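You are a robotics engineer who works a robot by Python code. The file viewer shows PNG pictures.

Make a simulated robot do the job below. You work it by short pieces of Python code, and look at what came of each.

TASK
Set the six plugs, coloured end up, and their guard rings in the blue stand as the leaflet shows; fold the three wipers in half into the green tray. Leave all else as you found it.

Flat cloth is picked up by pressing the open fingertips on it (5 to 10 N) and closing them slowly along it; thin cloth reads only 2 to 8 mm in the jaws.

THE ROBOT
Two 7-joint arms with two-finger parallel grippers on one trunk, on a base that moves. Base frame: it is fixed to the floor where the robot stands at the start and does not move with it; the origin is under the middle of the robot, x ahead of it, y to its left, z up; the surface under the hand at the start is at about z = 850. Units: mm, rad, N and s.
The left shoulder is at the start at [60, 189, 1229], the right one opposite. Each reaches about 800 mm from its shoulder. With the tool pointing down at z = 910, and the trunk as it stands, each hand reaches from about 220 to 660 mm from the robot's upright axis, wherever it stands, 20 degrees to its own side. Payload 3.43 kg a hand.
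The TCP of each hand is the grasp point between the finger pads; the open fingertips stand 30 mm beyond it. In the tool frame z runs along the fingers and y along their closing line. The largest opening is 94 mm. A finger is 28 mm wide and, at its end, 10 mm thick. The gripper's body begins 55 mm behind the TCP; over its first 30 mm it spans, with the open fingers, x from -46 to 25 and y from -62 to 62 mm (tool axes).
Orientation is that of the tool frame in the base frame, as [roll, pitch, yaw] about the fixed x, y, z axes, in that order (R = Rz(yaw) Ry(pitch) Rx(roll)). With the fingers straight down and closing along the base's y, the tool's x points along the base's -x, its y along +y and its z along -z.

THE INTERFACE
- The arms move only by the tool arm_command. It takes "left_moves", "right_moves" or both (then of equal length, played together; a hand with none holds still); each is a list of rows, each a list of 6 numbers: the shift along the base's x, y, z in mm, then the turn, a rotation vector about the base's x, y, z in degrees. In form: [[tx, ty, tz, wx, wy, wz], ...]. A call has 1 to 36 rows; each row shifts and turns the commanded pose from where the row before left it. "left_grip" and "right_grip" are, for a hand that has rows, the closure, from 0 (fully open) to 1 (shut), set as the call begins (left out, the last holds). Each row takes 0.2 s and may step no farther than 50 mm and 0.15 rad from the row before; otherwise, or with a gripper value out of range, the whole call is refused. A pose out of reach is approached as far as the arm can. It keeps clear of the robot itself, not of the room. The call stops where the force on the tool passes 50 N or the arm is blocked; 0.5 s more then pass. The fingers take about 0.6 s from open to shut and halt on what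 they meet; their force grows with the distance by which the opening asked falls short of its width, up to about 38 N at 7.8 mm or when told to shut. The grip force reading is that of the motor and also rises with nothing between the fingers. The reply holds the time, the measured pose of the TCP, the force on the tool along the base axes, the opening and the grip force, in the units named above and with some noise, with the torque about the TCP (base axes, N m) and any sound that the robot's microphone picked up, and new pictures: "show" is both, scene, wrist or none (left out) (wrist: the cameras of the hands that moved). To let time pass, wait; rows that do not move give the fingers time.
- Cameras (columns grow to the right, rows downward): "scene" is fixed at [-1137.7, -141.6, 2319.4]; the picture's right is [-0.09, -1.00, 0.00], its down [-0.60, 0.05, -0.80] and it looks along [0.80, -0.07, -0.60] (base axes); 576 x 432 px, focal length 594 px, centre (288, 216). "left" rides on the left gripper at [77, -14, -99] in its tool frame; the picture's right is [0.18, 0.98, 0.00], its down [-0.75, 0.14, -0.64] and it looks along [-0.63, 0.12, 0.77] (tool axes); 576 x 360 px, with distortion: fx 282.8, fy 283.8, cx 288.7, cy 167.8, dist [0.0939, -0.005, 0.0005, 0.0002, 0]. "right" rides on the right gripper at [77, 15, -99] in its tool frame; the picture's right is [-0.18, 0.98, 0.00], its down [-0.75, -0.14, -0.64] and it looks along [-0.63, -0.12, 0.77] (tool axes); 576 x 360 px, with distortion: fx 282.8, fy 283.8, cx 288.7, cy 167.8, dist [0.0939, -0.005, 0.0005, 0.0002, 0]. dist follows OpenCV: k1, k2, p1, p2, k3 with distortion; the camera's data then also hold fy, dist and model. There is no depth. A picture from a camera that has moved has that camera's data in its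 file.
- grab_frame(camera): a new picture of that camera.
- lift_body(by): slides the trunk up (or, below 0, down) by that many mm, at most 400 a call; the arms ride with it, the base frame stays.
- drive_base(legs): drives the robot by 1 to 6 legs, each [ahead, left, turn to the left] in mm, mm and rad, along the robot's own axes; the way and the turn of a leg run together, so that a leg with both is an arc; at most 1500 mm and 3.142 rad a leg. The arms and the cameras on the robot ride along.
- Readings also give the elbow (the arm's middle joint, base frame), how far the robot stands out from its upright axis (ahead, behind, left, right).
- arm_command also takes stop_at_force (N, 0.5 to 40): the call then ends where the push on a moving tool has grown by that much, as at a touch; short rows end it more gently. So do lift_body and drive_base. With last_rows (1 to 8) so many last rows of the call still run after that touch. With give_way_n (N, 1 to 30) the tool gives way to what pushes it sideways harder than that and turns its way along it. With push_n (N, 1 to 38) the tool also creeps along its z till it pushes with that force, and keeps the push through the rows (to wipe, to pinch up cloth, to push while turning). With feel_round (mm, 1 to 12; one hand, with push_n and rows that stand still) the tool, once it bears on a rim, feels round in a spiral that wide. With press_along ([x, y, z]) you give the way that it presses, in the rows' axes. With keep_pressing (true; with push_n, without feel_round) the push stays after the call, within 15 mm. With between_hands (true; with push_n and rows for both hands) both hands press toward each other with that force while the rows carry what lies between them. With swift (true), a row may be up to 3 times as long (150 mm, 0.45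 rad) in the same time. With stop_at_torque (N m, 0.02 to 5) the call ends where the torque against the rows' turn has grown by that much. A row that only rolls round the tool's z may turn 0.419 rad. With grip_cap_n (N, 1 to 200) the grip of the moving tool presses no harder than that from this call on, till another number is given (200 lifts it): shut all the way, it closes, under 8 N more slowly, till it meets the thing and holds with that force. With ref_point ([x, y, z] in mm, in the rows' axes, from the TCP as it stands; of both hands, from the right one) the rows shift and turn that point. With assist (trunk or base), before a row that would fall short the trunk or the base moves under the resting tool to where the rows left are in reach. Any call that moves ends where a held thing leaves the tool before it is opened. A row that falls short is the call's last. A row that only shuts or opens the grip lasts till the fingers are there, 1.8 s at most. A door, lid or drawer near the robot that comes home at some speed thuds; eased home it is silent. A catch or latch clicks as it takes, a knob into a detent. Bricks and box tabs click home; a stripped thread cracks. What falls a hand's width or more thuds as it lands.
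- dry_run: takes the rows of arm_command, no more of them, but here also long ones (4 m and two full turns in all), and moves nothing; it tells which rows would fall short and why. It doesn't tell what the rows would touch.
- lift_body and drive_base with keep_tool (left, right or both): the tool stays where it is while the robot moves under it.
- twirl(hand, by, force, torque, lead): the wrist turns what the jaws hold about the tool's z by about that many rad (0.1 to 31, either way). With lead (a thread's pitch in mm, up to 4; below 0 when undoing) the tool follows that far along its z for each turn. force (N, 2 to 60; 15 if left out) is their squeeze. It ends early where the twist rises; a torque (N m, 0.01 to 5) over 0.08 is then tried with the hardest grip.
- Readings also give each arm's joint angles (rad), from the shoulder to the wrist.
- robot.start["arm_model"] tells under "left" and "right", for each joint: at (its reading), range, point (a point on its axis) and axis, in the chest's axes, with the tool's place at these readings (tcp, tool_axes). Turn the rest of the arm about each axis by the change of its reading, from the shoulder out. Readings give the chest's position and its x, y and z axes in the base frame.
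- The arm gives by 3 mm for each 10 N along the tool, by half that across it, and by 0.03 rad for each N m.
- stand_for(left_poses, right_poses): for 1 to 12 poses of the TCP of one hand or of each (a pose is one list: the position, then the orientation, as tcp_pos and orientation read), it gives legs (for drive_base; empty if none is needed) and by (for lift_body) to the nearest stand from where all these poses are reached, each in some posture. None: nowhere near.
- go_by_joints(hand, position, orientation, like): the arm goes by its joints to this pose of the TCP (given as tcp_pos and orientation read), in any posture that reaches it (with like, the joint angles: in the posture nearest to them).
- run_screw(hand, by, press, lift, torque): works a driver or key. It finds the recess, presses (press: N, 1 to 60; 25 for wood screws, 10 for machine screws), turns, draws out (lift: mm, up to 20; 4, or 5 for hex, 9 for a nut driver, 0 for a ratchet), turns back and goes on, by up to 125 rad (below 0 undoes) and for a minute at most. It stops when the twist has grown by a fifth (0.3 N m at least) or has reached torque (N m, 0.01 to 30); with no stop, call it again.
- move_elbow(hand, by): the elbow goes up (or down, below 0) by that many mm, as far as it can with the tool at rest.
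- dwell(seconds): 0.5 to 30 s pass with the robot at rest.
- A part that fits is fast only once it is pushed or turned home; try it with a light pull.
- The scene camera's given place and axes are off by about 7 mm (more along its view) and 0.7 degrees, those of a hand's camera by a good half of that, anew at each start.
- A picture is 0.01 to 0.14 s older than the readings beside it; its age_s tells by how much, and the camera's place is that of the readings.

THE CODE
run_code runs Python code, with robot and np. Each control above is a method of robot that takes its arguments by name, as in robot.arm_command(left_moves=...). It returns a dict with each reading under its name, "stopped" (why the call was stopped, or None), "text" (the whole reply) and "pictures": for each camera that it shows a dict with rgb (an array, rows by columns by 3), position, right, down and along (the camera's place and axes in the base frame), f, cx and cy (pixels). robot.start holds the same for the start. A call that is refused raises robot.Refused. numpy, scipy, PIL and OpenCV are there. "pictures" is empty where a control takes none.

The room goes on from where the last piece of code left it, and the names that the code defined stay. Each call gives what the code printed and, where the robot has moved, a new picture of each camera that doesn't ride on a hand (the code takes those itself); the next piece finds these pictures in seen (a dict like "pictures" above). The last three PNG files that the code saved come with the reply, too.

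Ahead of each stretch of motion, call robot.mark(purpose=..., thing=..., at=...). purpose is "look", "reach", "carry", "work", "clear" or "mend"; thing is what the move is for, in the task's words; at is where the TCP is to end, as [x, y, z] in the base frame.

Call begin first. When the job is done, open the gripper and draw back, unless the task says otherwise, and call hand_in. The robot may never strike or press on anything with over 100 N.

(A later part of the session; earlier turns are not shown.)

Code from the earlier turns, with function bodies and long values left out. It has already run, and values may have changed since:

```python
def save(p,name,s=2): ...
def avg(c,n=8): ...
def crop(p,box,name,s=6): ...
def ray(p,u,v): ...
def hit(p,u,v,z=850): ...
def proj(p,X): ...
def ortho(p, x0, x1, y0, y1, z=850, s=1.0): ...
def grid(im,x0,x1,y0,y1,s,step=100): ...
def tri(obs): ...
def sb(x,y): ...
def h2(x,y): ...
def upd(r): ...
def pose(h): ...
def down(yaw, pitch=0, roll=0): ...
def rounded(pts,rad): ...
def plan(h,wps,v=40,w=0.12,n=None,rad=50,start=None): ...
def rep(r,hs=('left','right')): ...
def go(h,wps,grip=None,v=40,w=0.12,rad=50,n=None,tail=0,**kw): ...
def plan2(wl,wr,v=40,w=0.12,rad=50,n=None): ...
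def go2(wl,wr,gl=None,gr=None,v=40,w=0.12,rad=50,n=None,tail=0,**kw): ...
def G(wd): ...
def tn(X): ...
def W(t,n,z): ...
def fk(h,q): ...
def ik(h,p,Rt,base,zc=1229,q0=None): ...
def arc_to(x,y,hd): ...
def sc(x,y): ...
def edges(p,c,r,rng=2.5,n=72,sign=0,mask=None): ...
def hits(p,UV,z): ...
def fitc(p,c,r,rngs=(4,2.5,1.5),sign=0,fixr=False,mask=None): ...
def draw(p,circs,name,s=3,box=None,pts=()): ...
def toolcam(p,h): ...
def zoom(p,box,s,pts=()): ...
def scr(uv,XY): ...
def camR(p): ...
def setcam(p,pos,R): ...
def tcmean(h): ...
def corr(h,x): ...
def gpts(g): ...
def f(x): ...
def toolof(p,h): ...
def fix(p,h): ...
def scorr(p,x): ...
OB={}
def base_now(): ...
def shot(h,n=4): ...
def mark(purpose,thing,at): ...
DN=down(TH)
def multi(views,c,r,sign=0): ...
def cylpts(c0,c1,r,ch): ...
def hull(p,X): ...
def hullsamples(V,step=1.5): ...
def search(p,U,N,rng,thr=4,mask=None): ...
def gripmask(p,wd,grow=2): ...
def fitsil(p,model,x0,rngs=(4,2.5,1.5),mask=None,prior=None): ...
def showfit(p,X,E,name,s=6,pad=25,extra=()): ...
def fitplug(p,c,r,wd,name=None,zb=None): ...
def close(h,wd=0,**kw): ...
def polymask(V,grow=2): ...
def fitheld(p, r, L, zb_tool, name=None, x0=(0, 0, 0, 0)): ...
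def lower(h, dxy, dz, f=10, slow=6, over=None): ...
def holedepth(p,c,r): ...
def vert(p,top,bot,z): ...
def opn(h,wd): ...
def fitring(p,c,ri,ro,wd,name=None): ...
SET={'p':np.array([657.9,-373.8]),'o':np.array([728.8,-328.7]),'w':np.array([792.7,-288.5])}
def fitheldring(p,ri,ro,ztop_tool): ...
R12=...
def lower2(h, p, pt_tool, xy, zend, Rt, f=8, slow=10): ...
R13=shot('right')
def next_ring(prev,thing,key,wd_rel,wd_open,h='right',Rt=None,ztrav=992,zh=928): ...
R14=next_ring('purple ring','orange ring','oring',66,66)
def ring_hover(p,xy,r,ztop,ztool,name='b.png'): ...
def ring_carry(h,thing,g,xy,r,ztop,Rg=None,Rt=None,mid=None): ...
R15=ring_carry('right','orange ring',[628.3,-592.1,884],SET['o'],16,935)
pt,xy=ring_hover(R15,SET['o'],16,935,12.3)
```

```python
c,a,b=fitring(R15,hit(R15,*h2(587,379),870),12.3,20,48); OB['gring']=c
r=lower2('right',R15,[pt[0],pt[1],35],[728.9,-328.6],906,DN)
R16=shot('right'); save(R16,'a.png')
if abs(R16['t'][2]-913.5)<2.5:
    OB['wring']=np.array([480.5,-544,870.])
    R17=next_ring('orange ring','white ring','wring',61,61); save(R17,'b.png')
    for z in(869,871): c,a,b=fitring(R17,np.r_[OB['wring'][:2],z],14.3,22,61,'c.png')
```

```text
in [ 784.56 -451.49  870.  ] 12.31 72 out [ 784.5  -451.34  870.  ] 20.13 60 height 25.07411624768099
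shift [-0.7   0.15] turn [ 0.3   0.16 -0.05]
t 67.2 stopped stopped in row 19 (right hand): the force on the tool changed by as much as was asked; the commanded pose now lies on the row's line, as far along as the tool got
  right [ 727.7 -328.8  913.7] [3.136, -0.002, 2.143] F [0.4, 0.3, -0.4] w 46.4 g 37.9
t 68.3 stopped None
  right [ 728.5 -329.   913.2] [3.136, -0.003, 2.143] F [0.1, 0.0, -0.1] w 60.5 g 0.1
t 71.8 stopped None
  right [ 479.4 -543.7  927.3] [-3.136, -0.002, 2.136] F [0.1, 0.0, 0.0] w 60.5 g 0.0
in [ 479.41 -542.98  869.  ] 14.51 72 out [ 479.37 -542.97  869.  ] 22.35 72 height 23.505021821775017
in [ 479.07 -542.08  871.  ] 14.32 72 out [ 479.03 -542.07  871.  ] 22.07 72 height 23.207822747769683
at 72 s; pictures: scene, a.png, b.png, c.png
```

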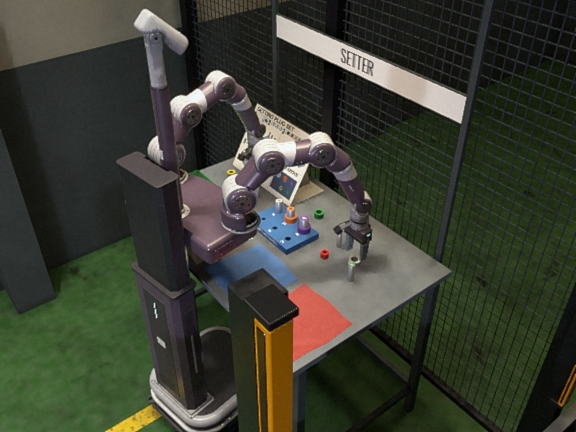

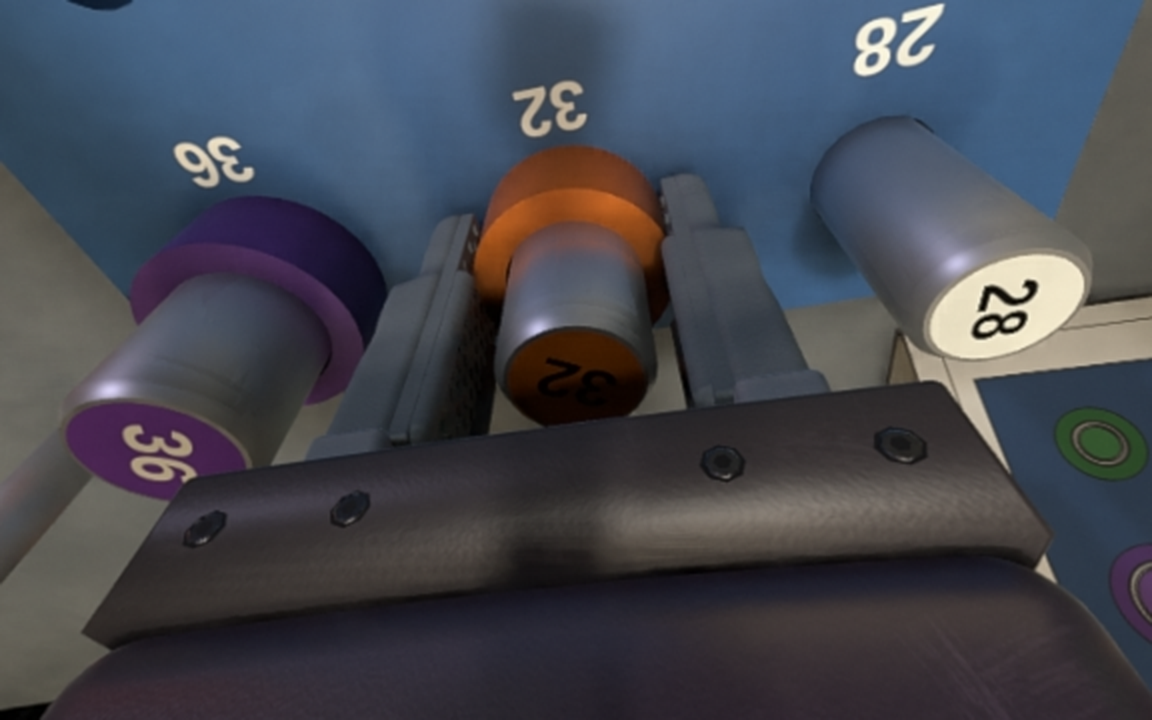

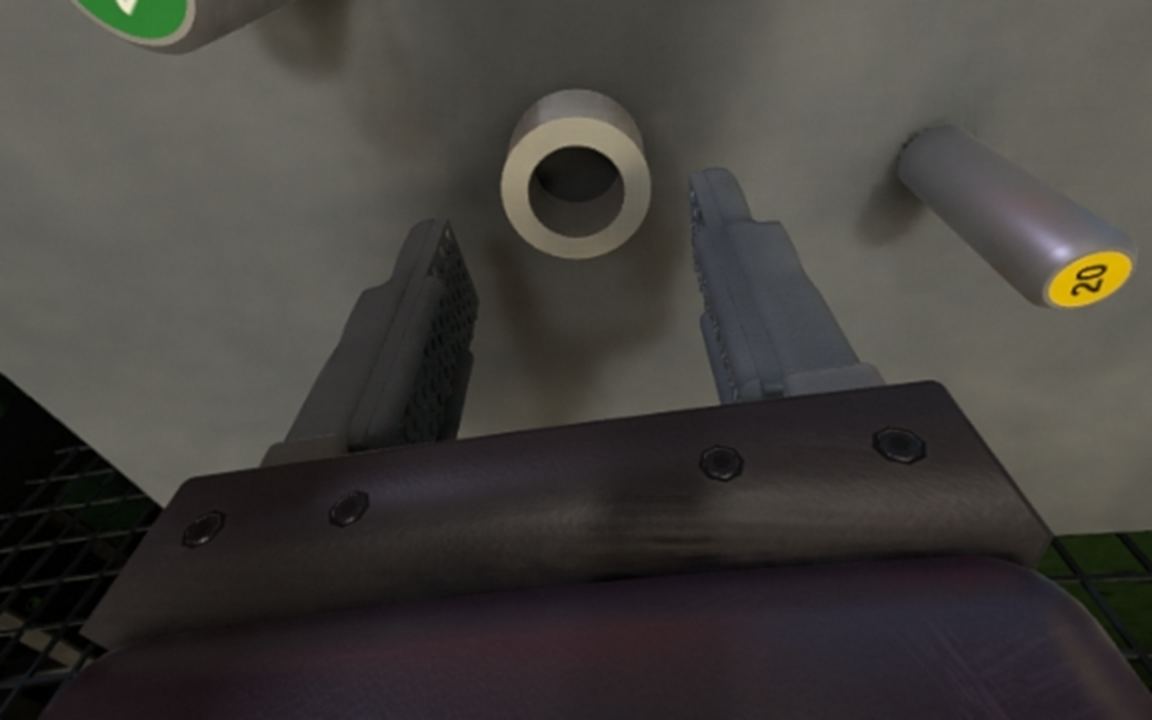

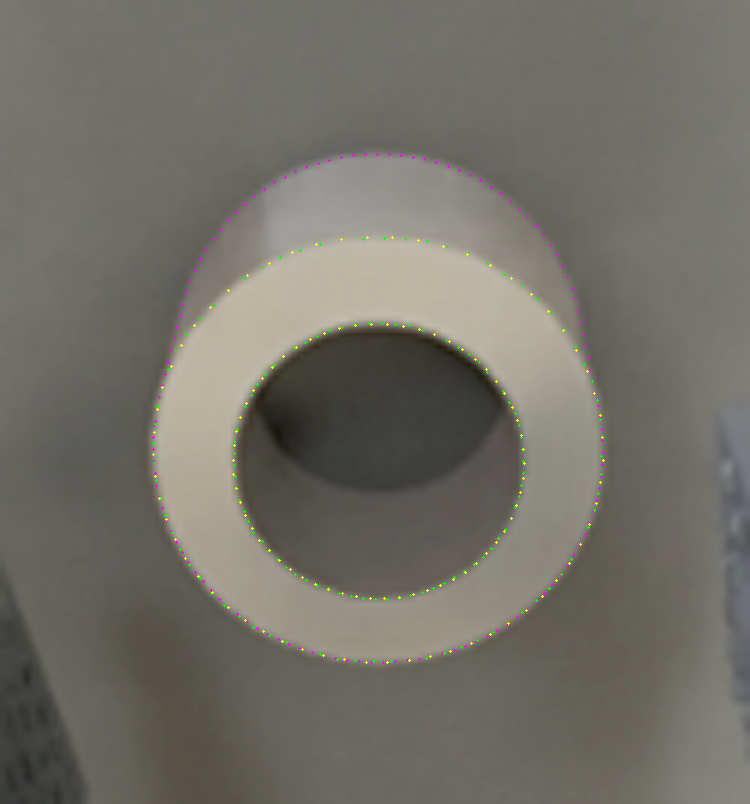

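```python
OB['yplug']=fitplug(R17,[584,-500,918],10,61,'c.png',zb=847.5)
R18=ring_carry('right','white ring',[479.0,-542.0,884],SET['w'],14,932); save(R18,'a.png')
pt,xy=ring_hover(R18,SET['w'],14,932,12.7)
```

```text
sil [ 582.83 -500.27  917.17] [220.19 735.85 917.17] 163 130 | face [ 583.22 -500.34  917.17] 7.74 38
t 73.0 stopped None
  right [ 478.9 -542.1  884.1] [-3.137, -0.004, 2.138] F [-0.1, 0.1, 0.0] w 60.5 g 0.1
t 74.1 stopped None
  right [ 479.3 -542.5  883.9] [-3.14, 0.005, 2.138] F [0.1, 0.0, 0.0] w 42.5 g 37.7
t 77.8 stopped None
  right [ 792.5 -288.   982.5] [-3.14, 0.0, 2.145] F [0.0, -0.1, -0.2] w 42.5 g 37.3
ring in [ 792.54 -287.63  969.67] 14.36 72 out [ 792.54 -287.59  969.67] 22.02 40 tool [ 0.41 -0.16 12.7 ]
plug base [ 792.65 -287.86] 48 39 expected [ 792.7 -288.5]
at 78 s; pictures: scene, c.png, a.png, b.png
```

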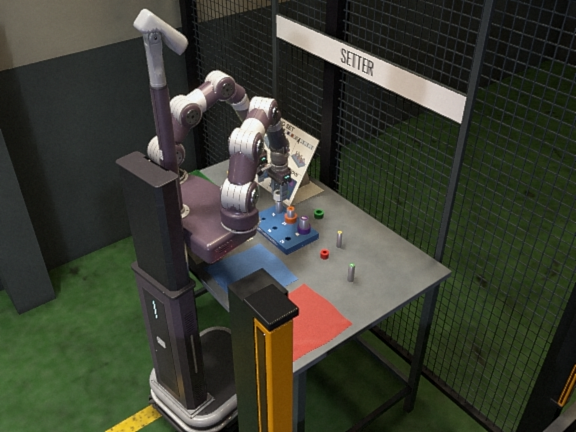

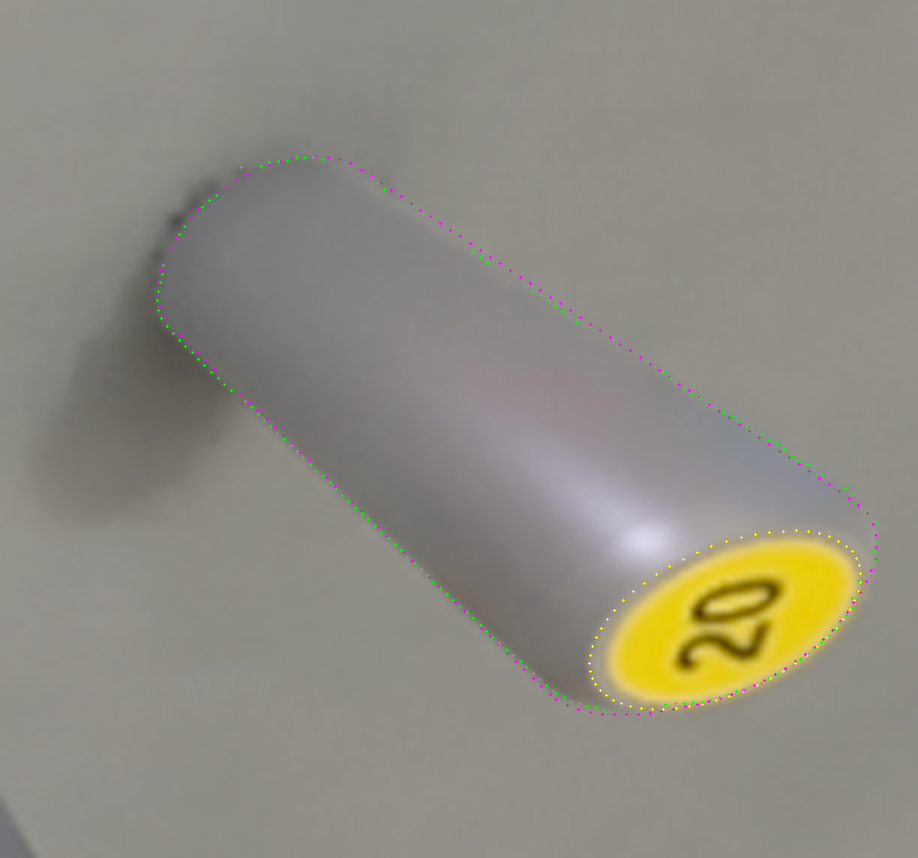

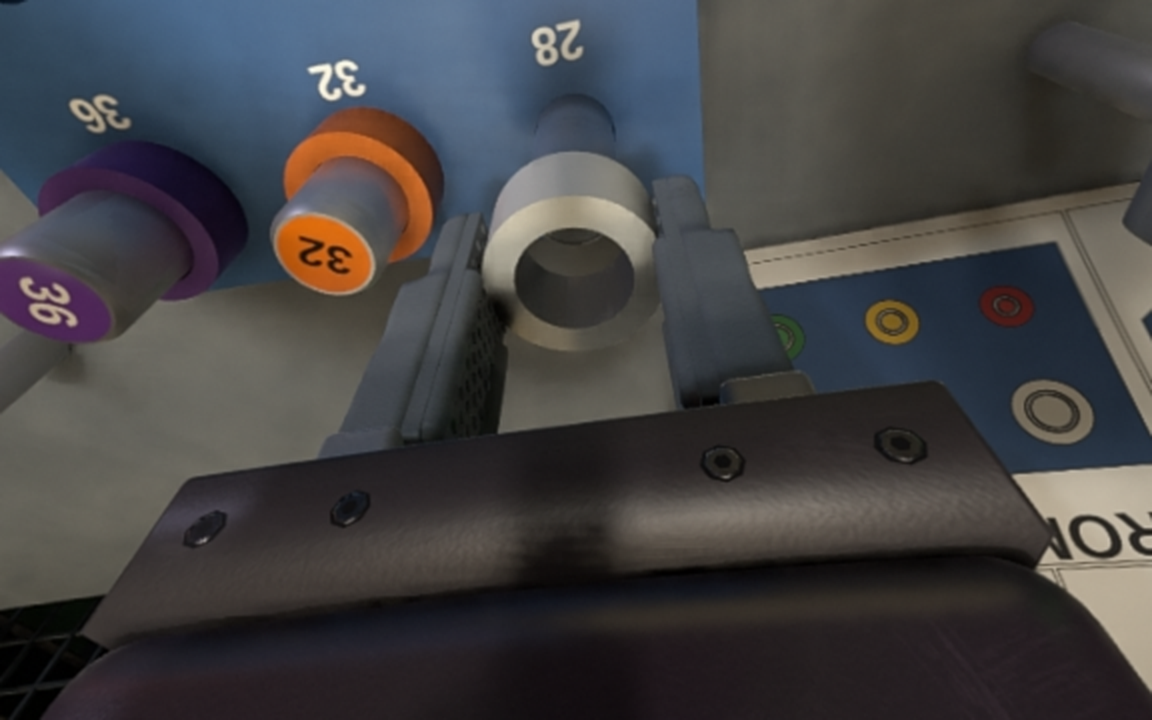

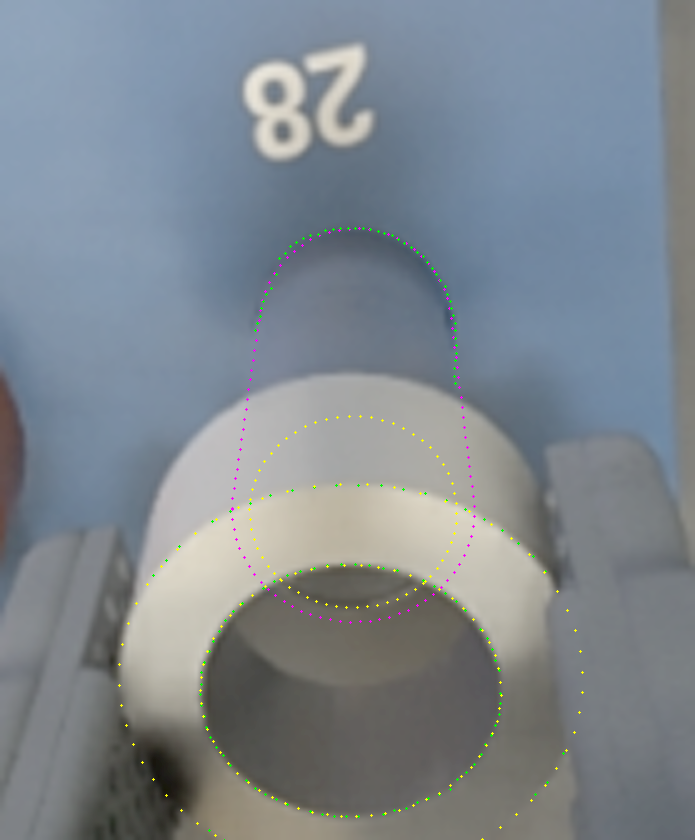

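```python
r=lower2('right',R18,[pt[0],pt[1],35],[792.6,-288.0],906,DN)
R19=shot('right'); save(R19,'a.png')
if abs(R19['t'][2]-913.5)<2.5:
    OB['gplug']=np.array([393.5,-512.5,921.])
    R20=next_ring('white ring','green plug','gplug',57,57,zh=970,ztrav=995); save(R20,'b.png')
    OB['gplug']=fitplug(R20,OB['gplug'],12,57,'c.png',zb=847.5)
```

```text
shift [ 0.04 -0.39] turn [ 0.   -0.08 -0.18]
t 82.2 stopped stopped in row 19 (right hand): the force on the tool changed by as much as was asked; the commanded pose now lies on the row's line, as far along as the tool got
  right [ 791.6 -288.7  913.8] [3.138, 0.0, 2.145] F [0.3, 1.2, -0.2] w 42.5 g 38.2
t 82.7 stopped None
  right [ 791.6 -289.2  913.9] [3.138, -0.002, 2.145] F [0.1, 0.1, -0.1] w 57.3 g 0.0
t 86.7 stopped None
  right [ 393.7 -512.9  969.4] [-3.141, 0.004, 2.138] F [0.1, 0.3, 0.0] w 57.3 g 0.0
sil [ 392.94 -512.88  916.62] [ 53.58 643.88 916.62] 92 84 | face [ 393.53 -513.64  916.62] 10.97 14
at 87 s; pictures: scene, a.png, b.png, c.png
```

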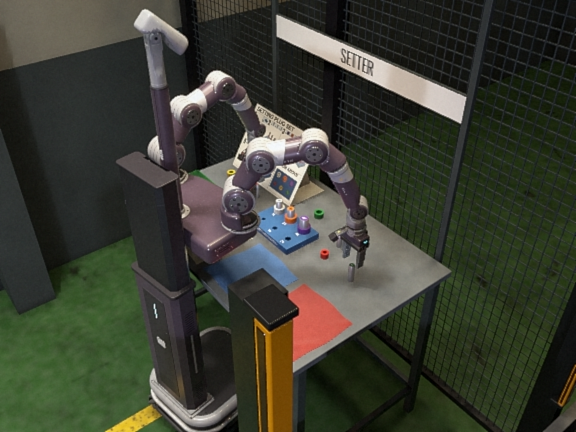

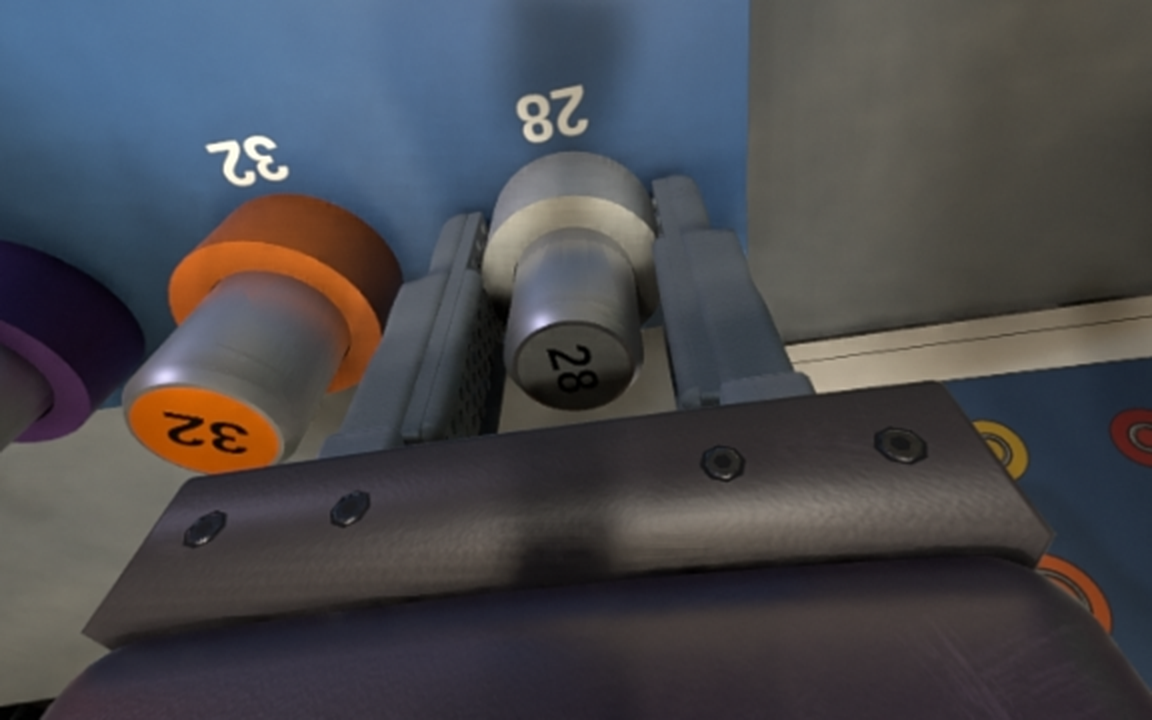

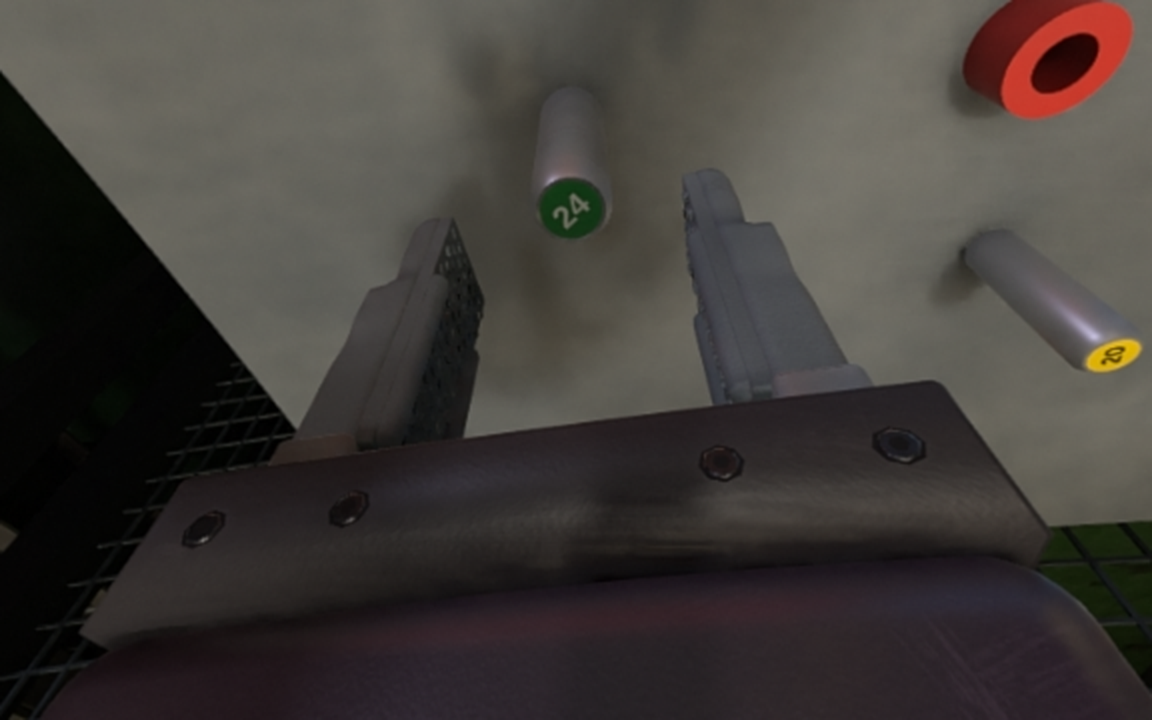

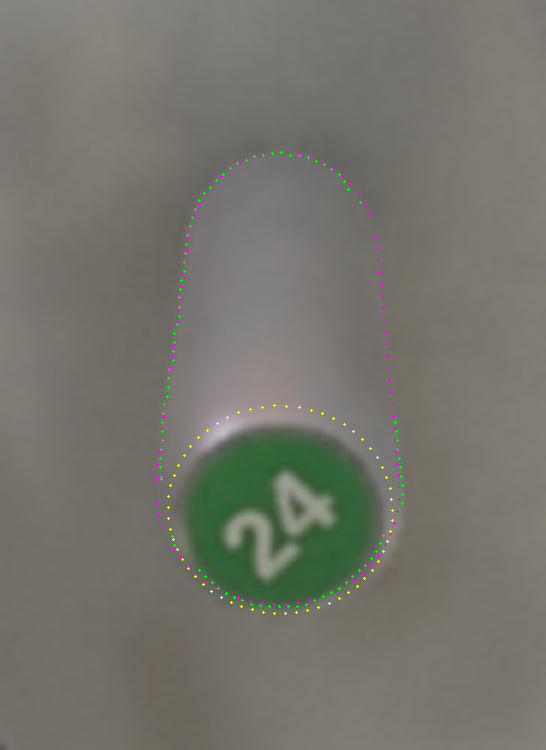

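```python
def plug_carry(h,thing,g,xy,r,lift=62,Rg=None,Rt=None):
    Rg=Rg or DN; Rt=Rt or DN; g=np.array(g,float)
    mark('reach',thing,g)
    go(h,[(g+[0,0,28],Rg),(g,Rg)],v=25,rad=15)
    q=close(h)
    if not 2*r-4<q[h+'_gripper_width']<2*r+2: print('BAD GRIP'); return None
    t=np.r_[xy,g[2]+50]
    mark('carry',thing,np.r_[xy,g[2]+8])
    go(h,[(g+[0,0,lift+6],Rg),(np.r_[xy,g[2]+lift],Rt),(t,Rt)],v=42,rad=28)
    return shot(h)
def plug_hover(p,xy,r,L,zb,name='b.png'):
    x,b,X,E=fitheld(p,r,L,zb)
    m=polymask(hull(p,X)[0])|gripmask(p,2*r)
    c,rr,Eh,e=fitc(p,np.r_[xy,876],r+.35,rngs=(7,3,1.5),mask=m); print('hole',c,round(rr,2),len(Eh),round(e,2),'expected',xy)
    showfit(p,X,np.vstack([E,Eh]),name,extra=[(c,rr)])
    return [x[0],x[1],zb],c[:2]
OB['h24']=np.array([615.1,-307.9,875])
R21=plug_carry('right','green plug',[392.9,-512.4,919],OB['h24'][:2],12); save(R21,'a.png')
pt,xy=plug_hover(R21,OB['h24'][:2],12,74,72)
```

```text
t 88.0 stopped None
  right [ 392.4 -512.4  919.6] [-3.136, -0.003, 2.138] F [-0.1, 0.0, -0.3] w 57.3 g 0.1
t 88.5 stopped None
  right [ 392.7 -512.7  918.9] [-3.138, -0.005, 2.138] F [0.4, 0.6, 0.3] w 23.4 g 37.8
t 91.2 stopped None
  right [ 615.2 -307.3  969.4] [3.138, 0.004, 2.147] F [0.1, 0.2, -2.6] w 23.4 g 37.9
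held [-0.79 -0.07  0.04 -1.3 ] bottom [ 616.48 -307.92  897.59] 48 47
hole [ 616.82 -307.46  876.  ] 12.37 37 0.17 expected [ 615.1 -307.9]
at 91 s; pictures: scene, a.png, b.png
```

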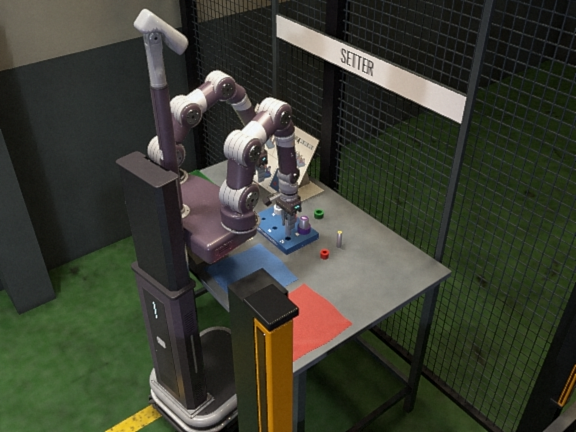

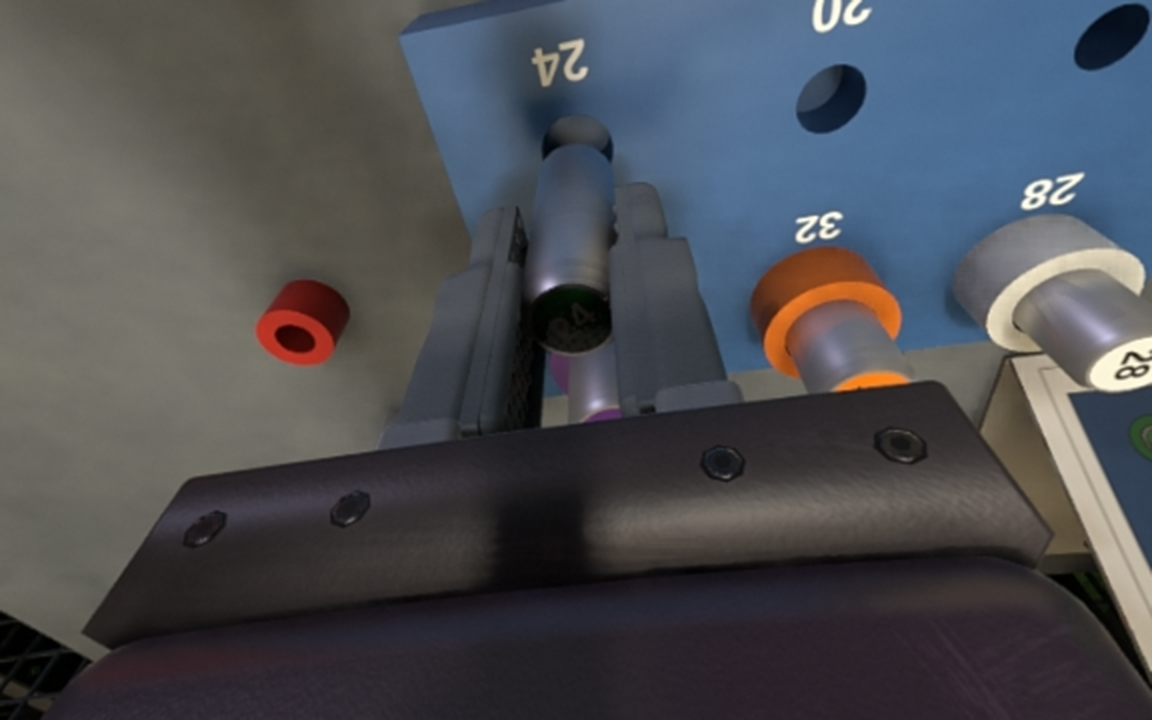

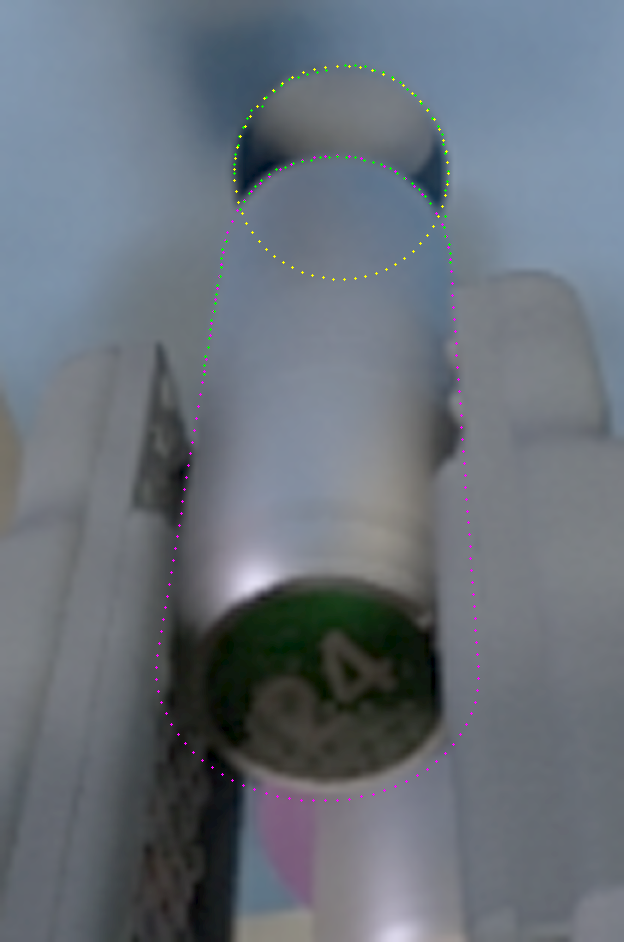

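```python
OB['h20']=fitc(R21,hit(R21,*h2(831,98),876),10.35)[0]; OB['h16']=fitc(R21,hit(R21,*h2(1111,37),876),8.35)[0]; print(OB['h20'],OB['h16'])
SET['g']=xy
r=lower2('right',R21,pt,xy,920,DN,f=12)
R22=shot('right'); save(R22,'a.png'); print(R22['t'])
if abs(R22['t'][2]-927)<2.5:
    R23=next_ring('green plug','yellow plug','yplug',48,48,zh=966,ztrav=995); save(R23,'b.png')
    OB['yplug']=fitplug(R23,OB['yplug'],10,48,'c.png',zb=847.5)
```

```text
[ 686.78 -262.47  876.  ] [ 750.2  -221.51  876.  ]
shift [0.67 0.42] turn [ 0.04  0.26 -0.34]
t 94.5 stopped stopped in row 14 (right hand): the force on the tool changed by as much as was asked; the commanded pose now lies on the row's line, as far along as the tool got
  right [ 615.9 -307.2  926.4] [-3.138, -0.002, 2.138] F [1.1, -0.3, -0.7] w 23.4 g 37.7
[ 616.37 -306.96  926.23]
t 95.1 stopped None
  right [ 616.4 -306.8  926.7] [-3.138, -0.003, 2.14] F [0.2, 0.1, -0.2] w 48.4 g 0.0
t 97.2 stopped None
  right [ 582.6 -500.6  965.6] [-3.141, 0.002, 2.138] F [-0.1, 0.2, -0.1] w 48.4 g 0.0
sil [ 584.09 -501.37  914.1 ] [220.65 737.46 914.1 ] 94 80 | face [ 583.97 -501.76  914.1 ] 8.49 35
at 97 s; pictures: scene, a.png, b.png, c.png
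```

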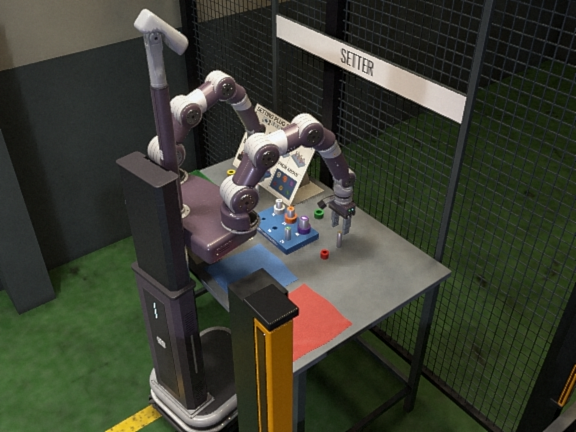

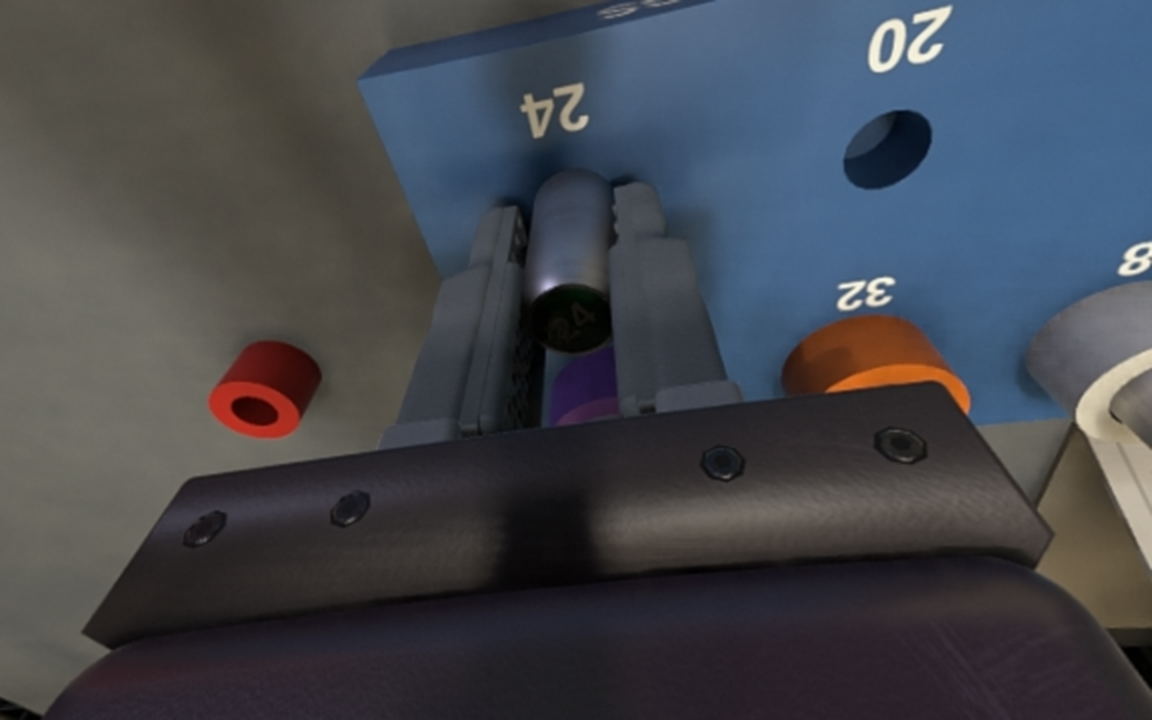

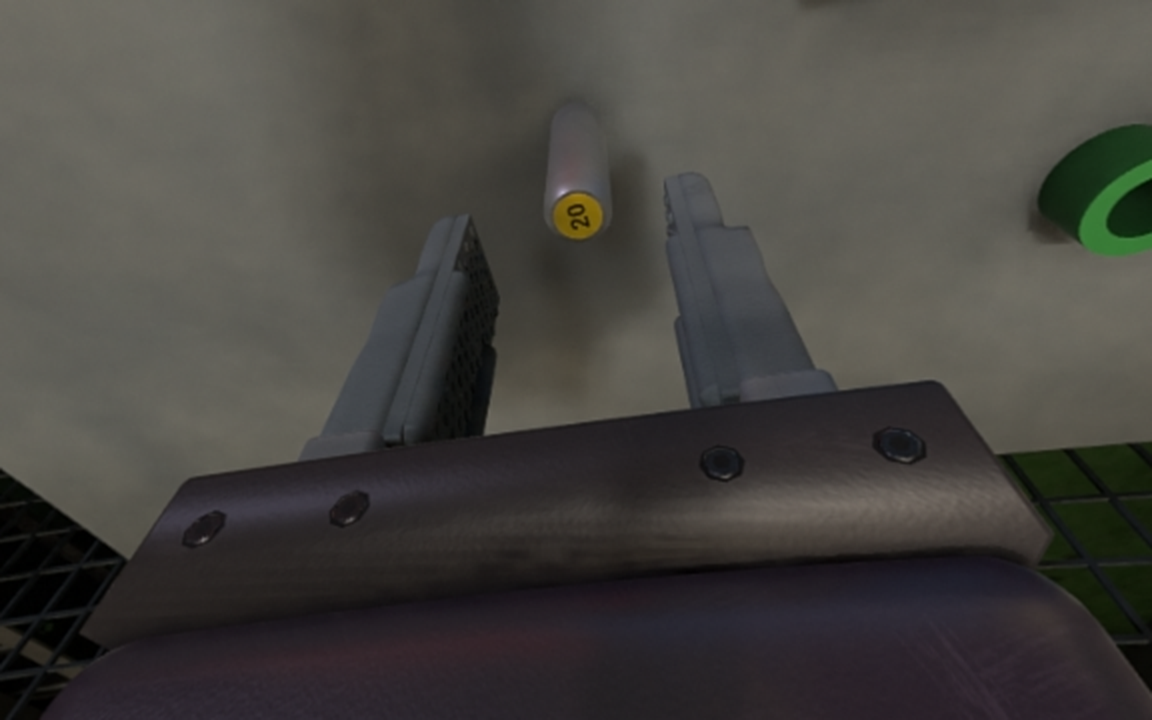

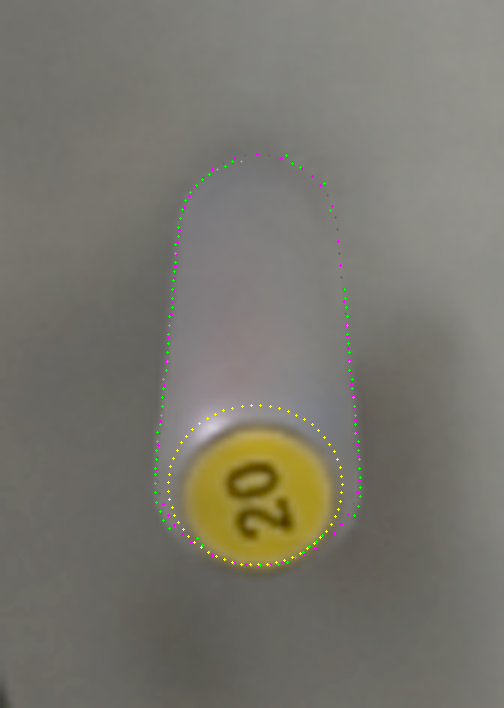

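```python
R24=plug_carry('right','yellow plug',[583.7,-500.7,916],OB['h20'][:2],10,lift=108); save(R24,'a.png')
pt,xy=plug_hover(R24,OB['h20'][:2],10,71,69)
```

```text
t 98.3 stopped None
  right [ 583.5 -501.1  915.3] [-3.141, 0.0, 2.147] F [0.2, 0.0, -0.1] w 48.4 g 0.2
t 99.1 stopped None
  right [ 583.2 -501.   915.6] [-3.141, -0.002, 2.147] F [-0.6, 0.3, -0.2] w 19.5 g 37.8
t 102.7 stopped None
  right [ 686.5 -262.9  966.3] [-3.14, 0.005, 2.138] F [0.0, -0.1, -1.9] w 19.5 g 37.8
held [-1.   -0.21  0.08 -0.19] bottom [ 687.35 -263.85  897.17] 41 41
hole [ 687.55 -262.06  876.  ] 10.43 44 0.09 expected [ 686.78 -262.47]
at 103 s; pictures: scene, a.png, b.png
```

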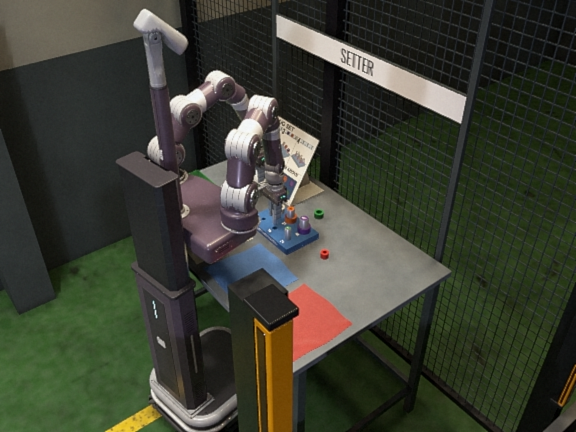

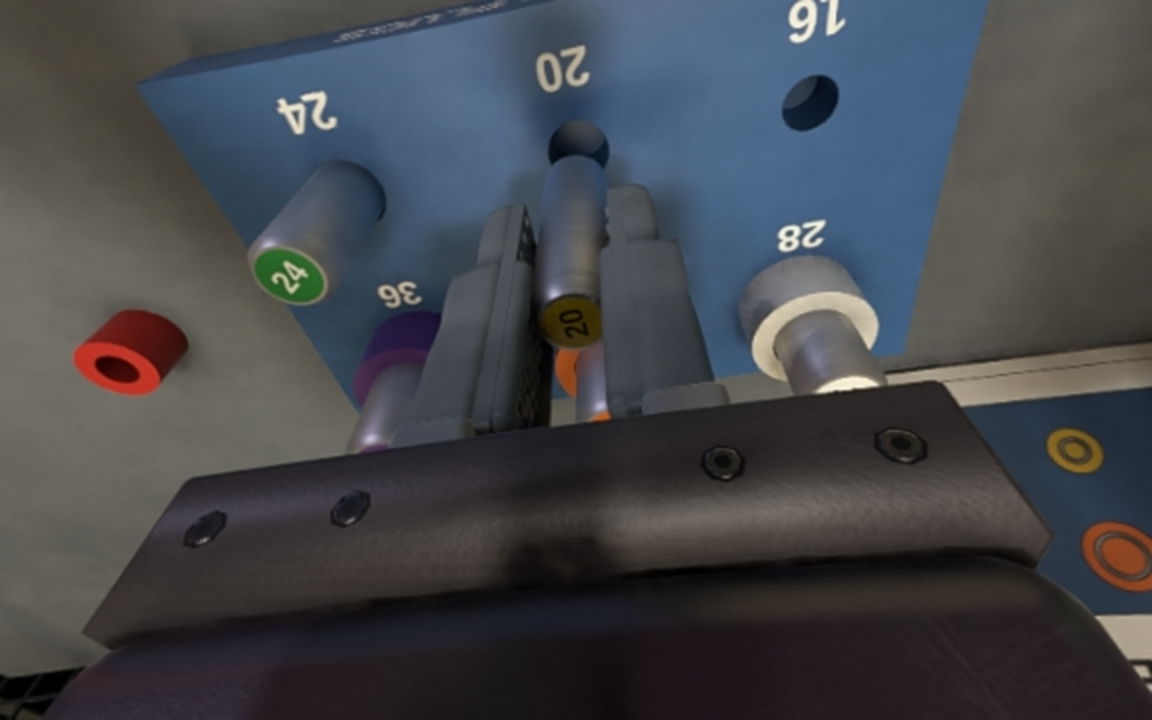

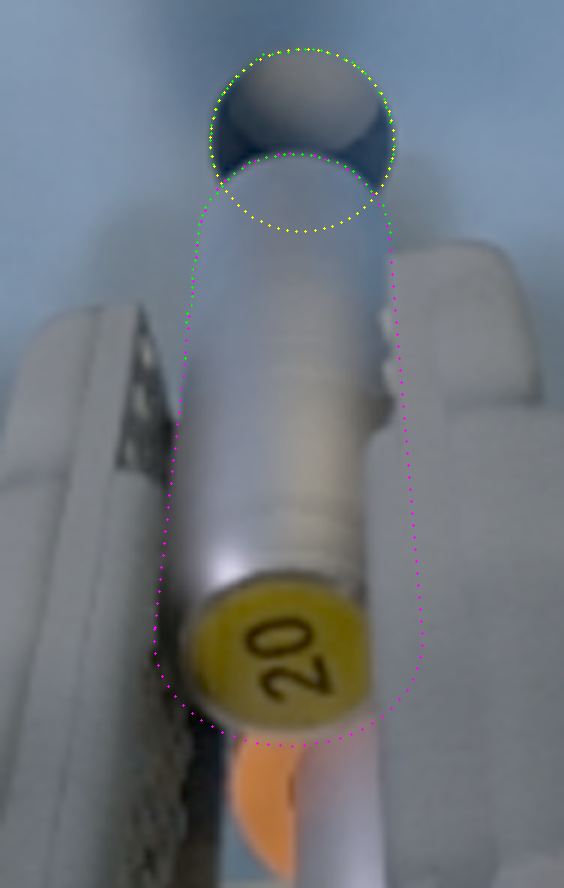

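```python
OB['h16']=fitc(R24,hit(R24,*h2(810,103),876),8.35)[0]; print(OB['h16'])
SET['y']=xy
r=lower2('right',R24,pt,xy,917,DN,f=12)
R25=shot('right'); save(R25,'a.png'); print(R25['t'])
L25=shot('left'); save(L25,'b.png')
OB['rplug']=fitplug(L25,[940.7,-206.6,916],8,48,'c.png',zb=848.5); print(L25['t'])
```

```text
[ 750.69 -221.36  876.  ]
shift [0.31 1.49] turn [0.25 0.09 0.15]
t 106.2 stopped stopped in row 14 (right hand): the force on the tool changed by as much as was asked; the commanded pose now lies on the row's line, as far along as the tool got
  right [ 686.6 -262.   923. ] [3.138, -0.003, 2.138] F [0.0, 0.3, -0.6] w 19.5 g 38.4
[ 687.09 -261.89  923.12]
sil [ 940.39 -208.03  909.32] [678.96 683.1  909.32] 88 76 | face [ 940.95 -208.61  909.32] 6.02 27
[ 941.   -205.2   974.88]
at 106 s; pictures: scene, a.png, b.png, c.png
```

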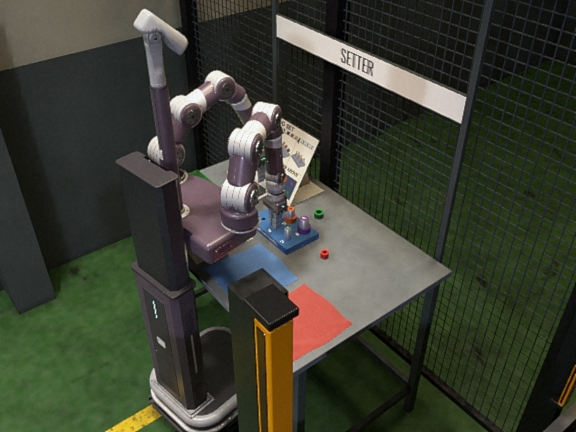

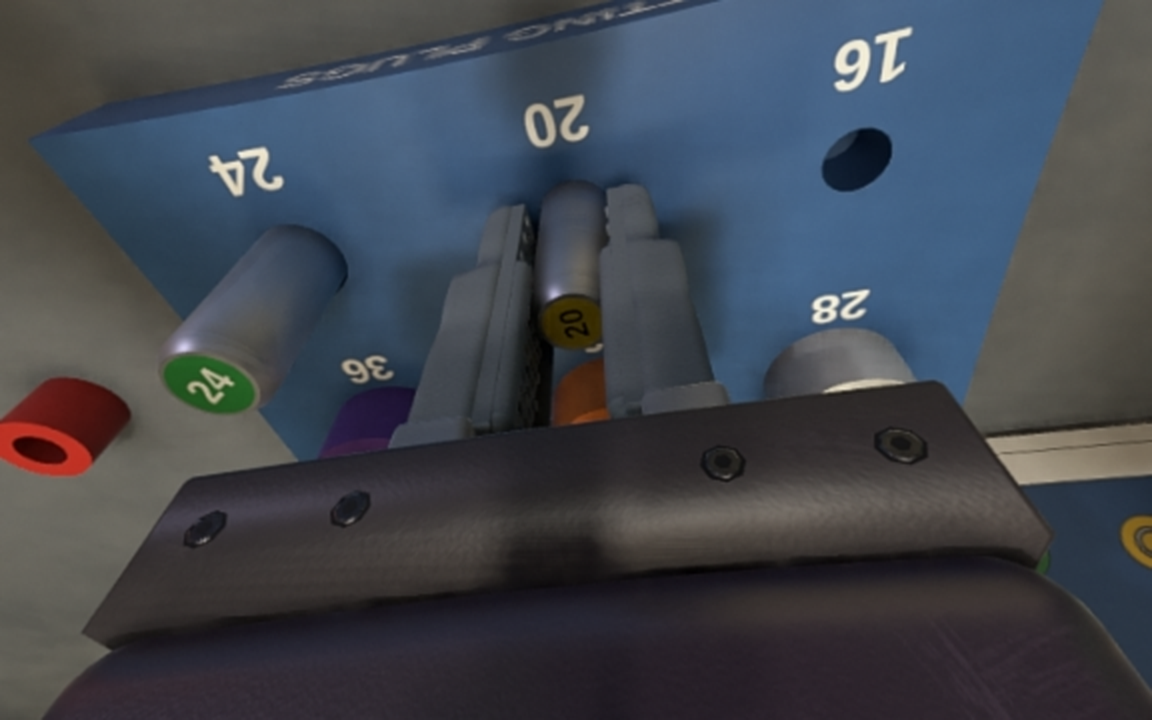

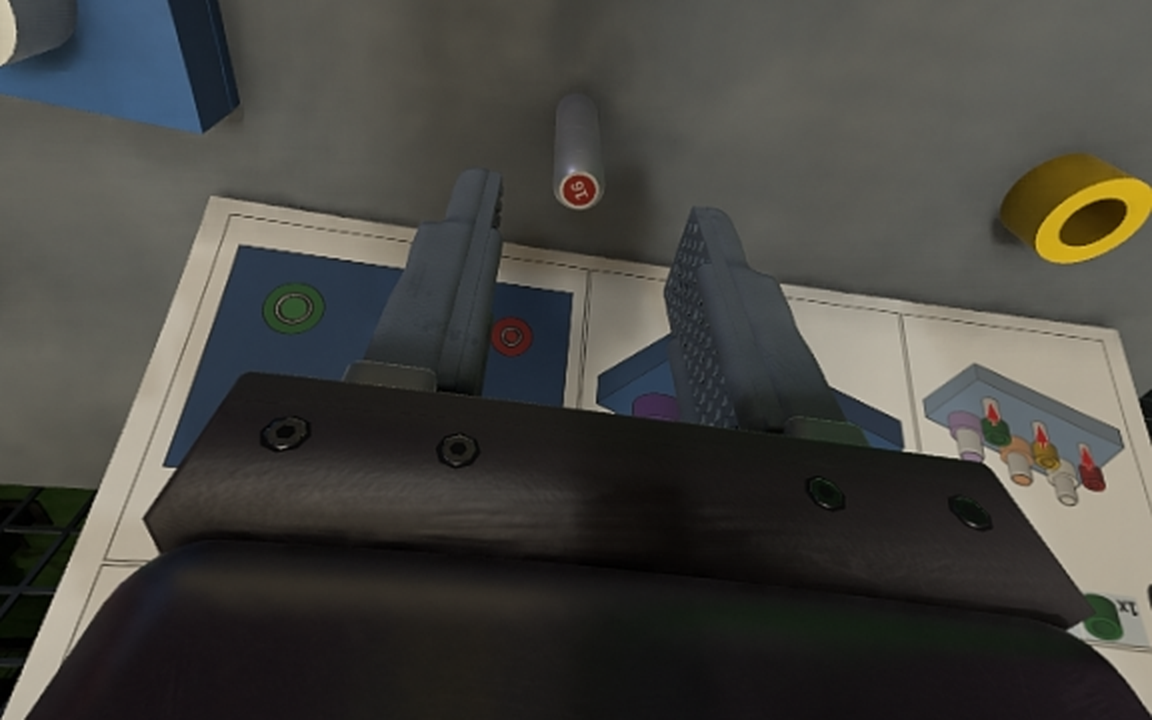

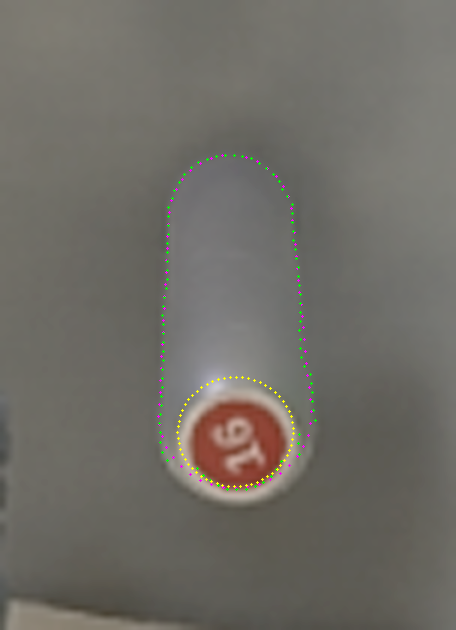

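```python
pr,_=pose('right'); mark('clear','yellow plug',np.r_[pr[:2],995]); opn('right',44)
pr,_=pose('right'); tr=np.array([784.5,-451.3,928.]); g=np.array([940.6,-207.0,914.])
mark('reach','red plug',g)
r=go2([(g+[0,0,28],DN),(g,DN)],[(np.r_[pr[:2],1003],DN),(np.r_[tr[:2],995],DN),(tr,DN)],gr=G(58),v=44,rad=25)
q=close('left')
if 12<q['left_gripper_width']<18:
    xy=np.array([745.7,-220.4]); mark('carry','red plug',np.r_[xy,922])
    go('left',[(g+[0,0,68],DN),(np.r_[xy,976],DN),(np.r_[xy,964],DN)],v=42,rad=28)
    L26=shot('left'); save(L26,'a.png')
    pt,xy=plug_hover(L26,xy,8,68,65.5)
R26=shot('right'); save(R26,'c.png')
```

```text
t 106.7 stopped None
  right [ 686.7 -261.7  922.6] [3.138, -0.003, 2.138] F [-0.1, 0.0, 0.1] w 44.5 g 0.1
t 109.9 stopped None
  left [ 939.8 -207.9  914.4] [3.14, 0.004, 2.141] F [0.1, -0.2, 0.5] w 47.6 g 0.0
  right [ 783.9 -451.2  928.7] [-3.138, 0.003, 2.143] F [0.5, 0.0, 0.3] w 58.5 g 0.0
t 110.7 stopped None
  left [ 939.5 -208.1  914.5] [3.14, 0.0, 2.141] F [0.3, 0.5, 0.3] w 15.2 g 37.9
t 112.8 stopped None
  left [ 746.1 -220.5  963.9] [3.141, 0.0, 2.141] F [0.0, -0.2, -0.8] w 15.2 g 37.9
held [-0.05  0.02  0.03  0.  ] bottom [ 746.08 -220.1   898.05] 33 31
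hole [ 745.59 -221.31  876.  ] 8.43 44 0.08 expected [ 745.7 -220.4]
at 113 s; pictures: scene, a.png, b.png, c.png
```

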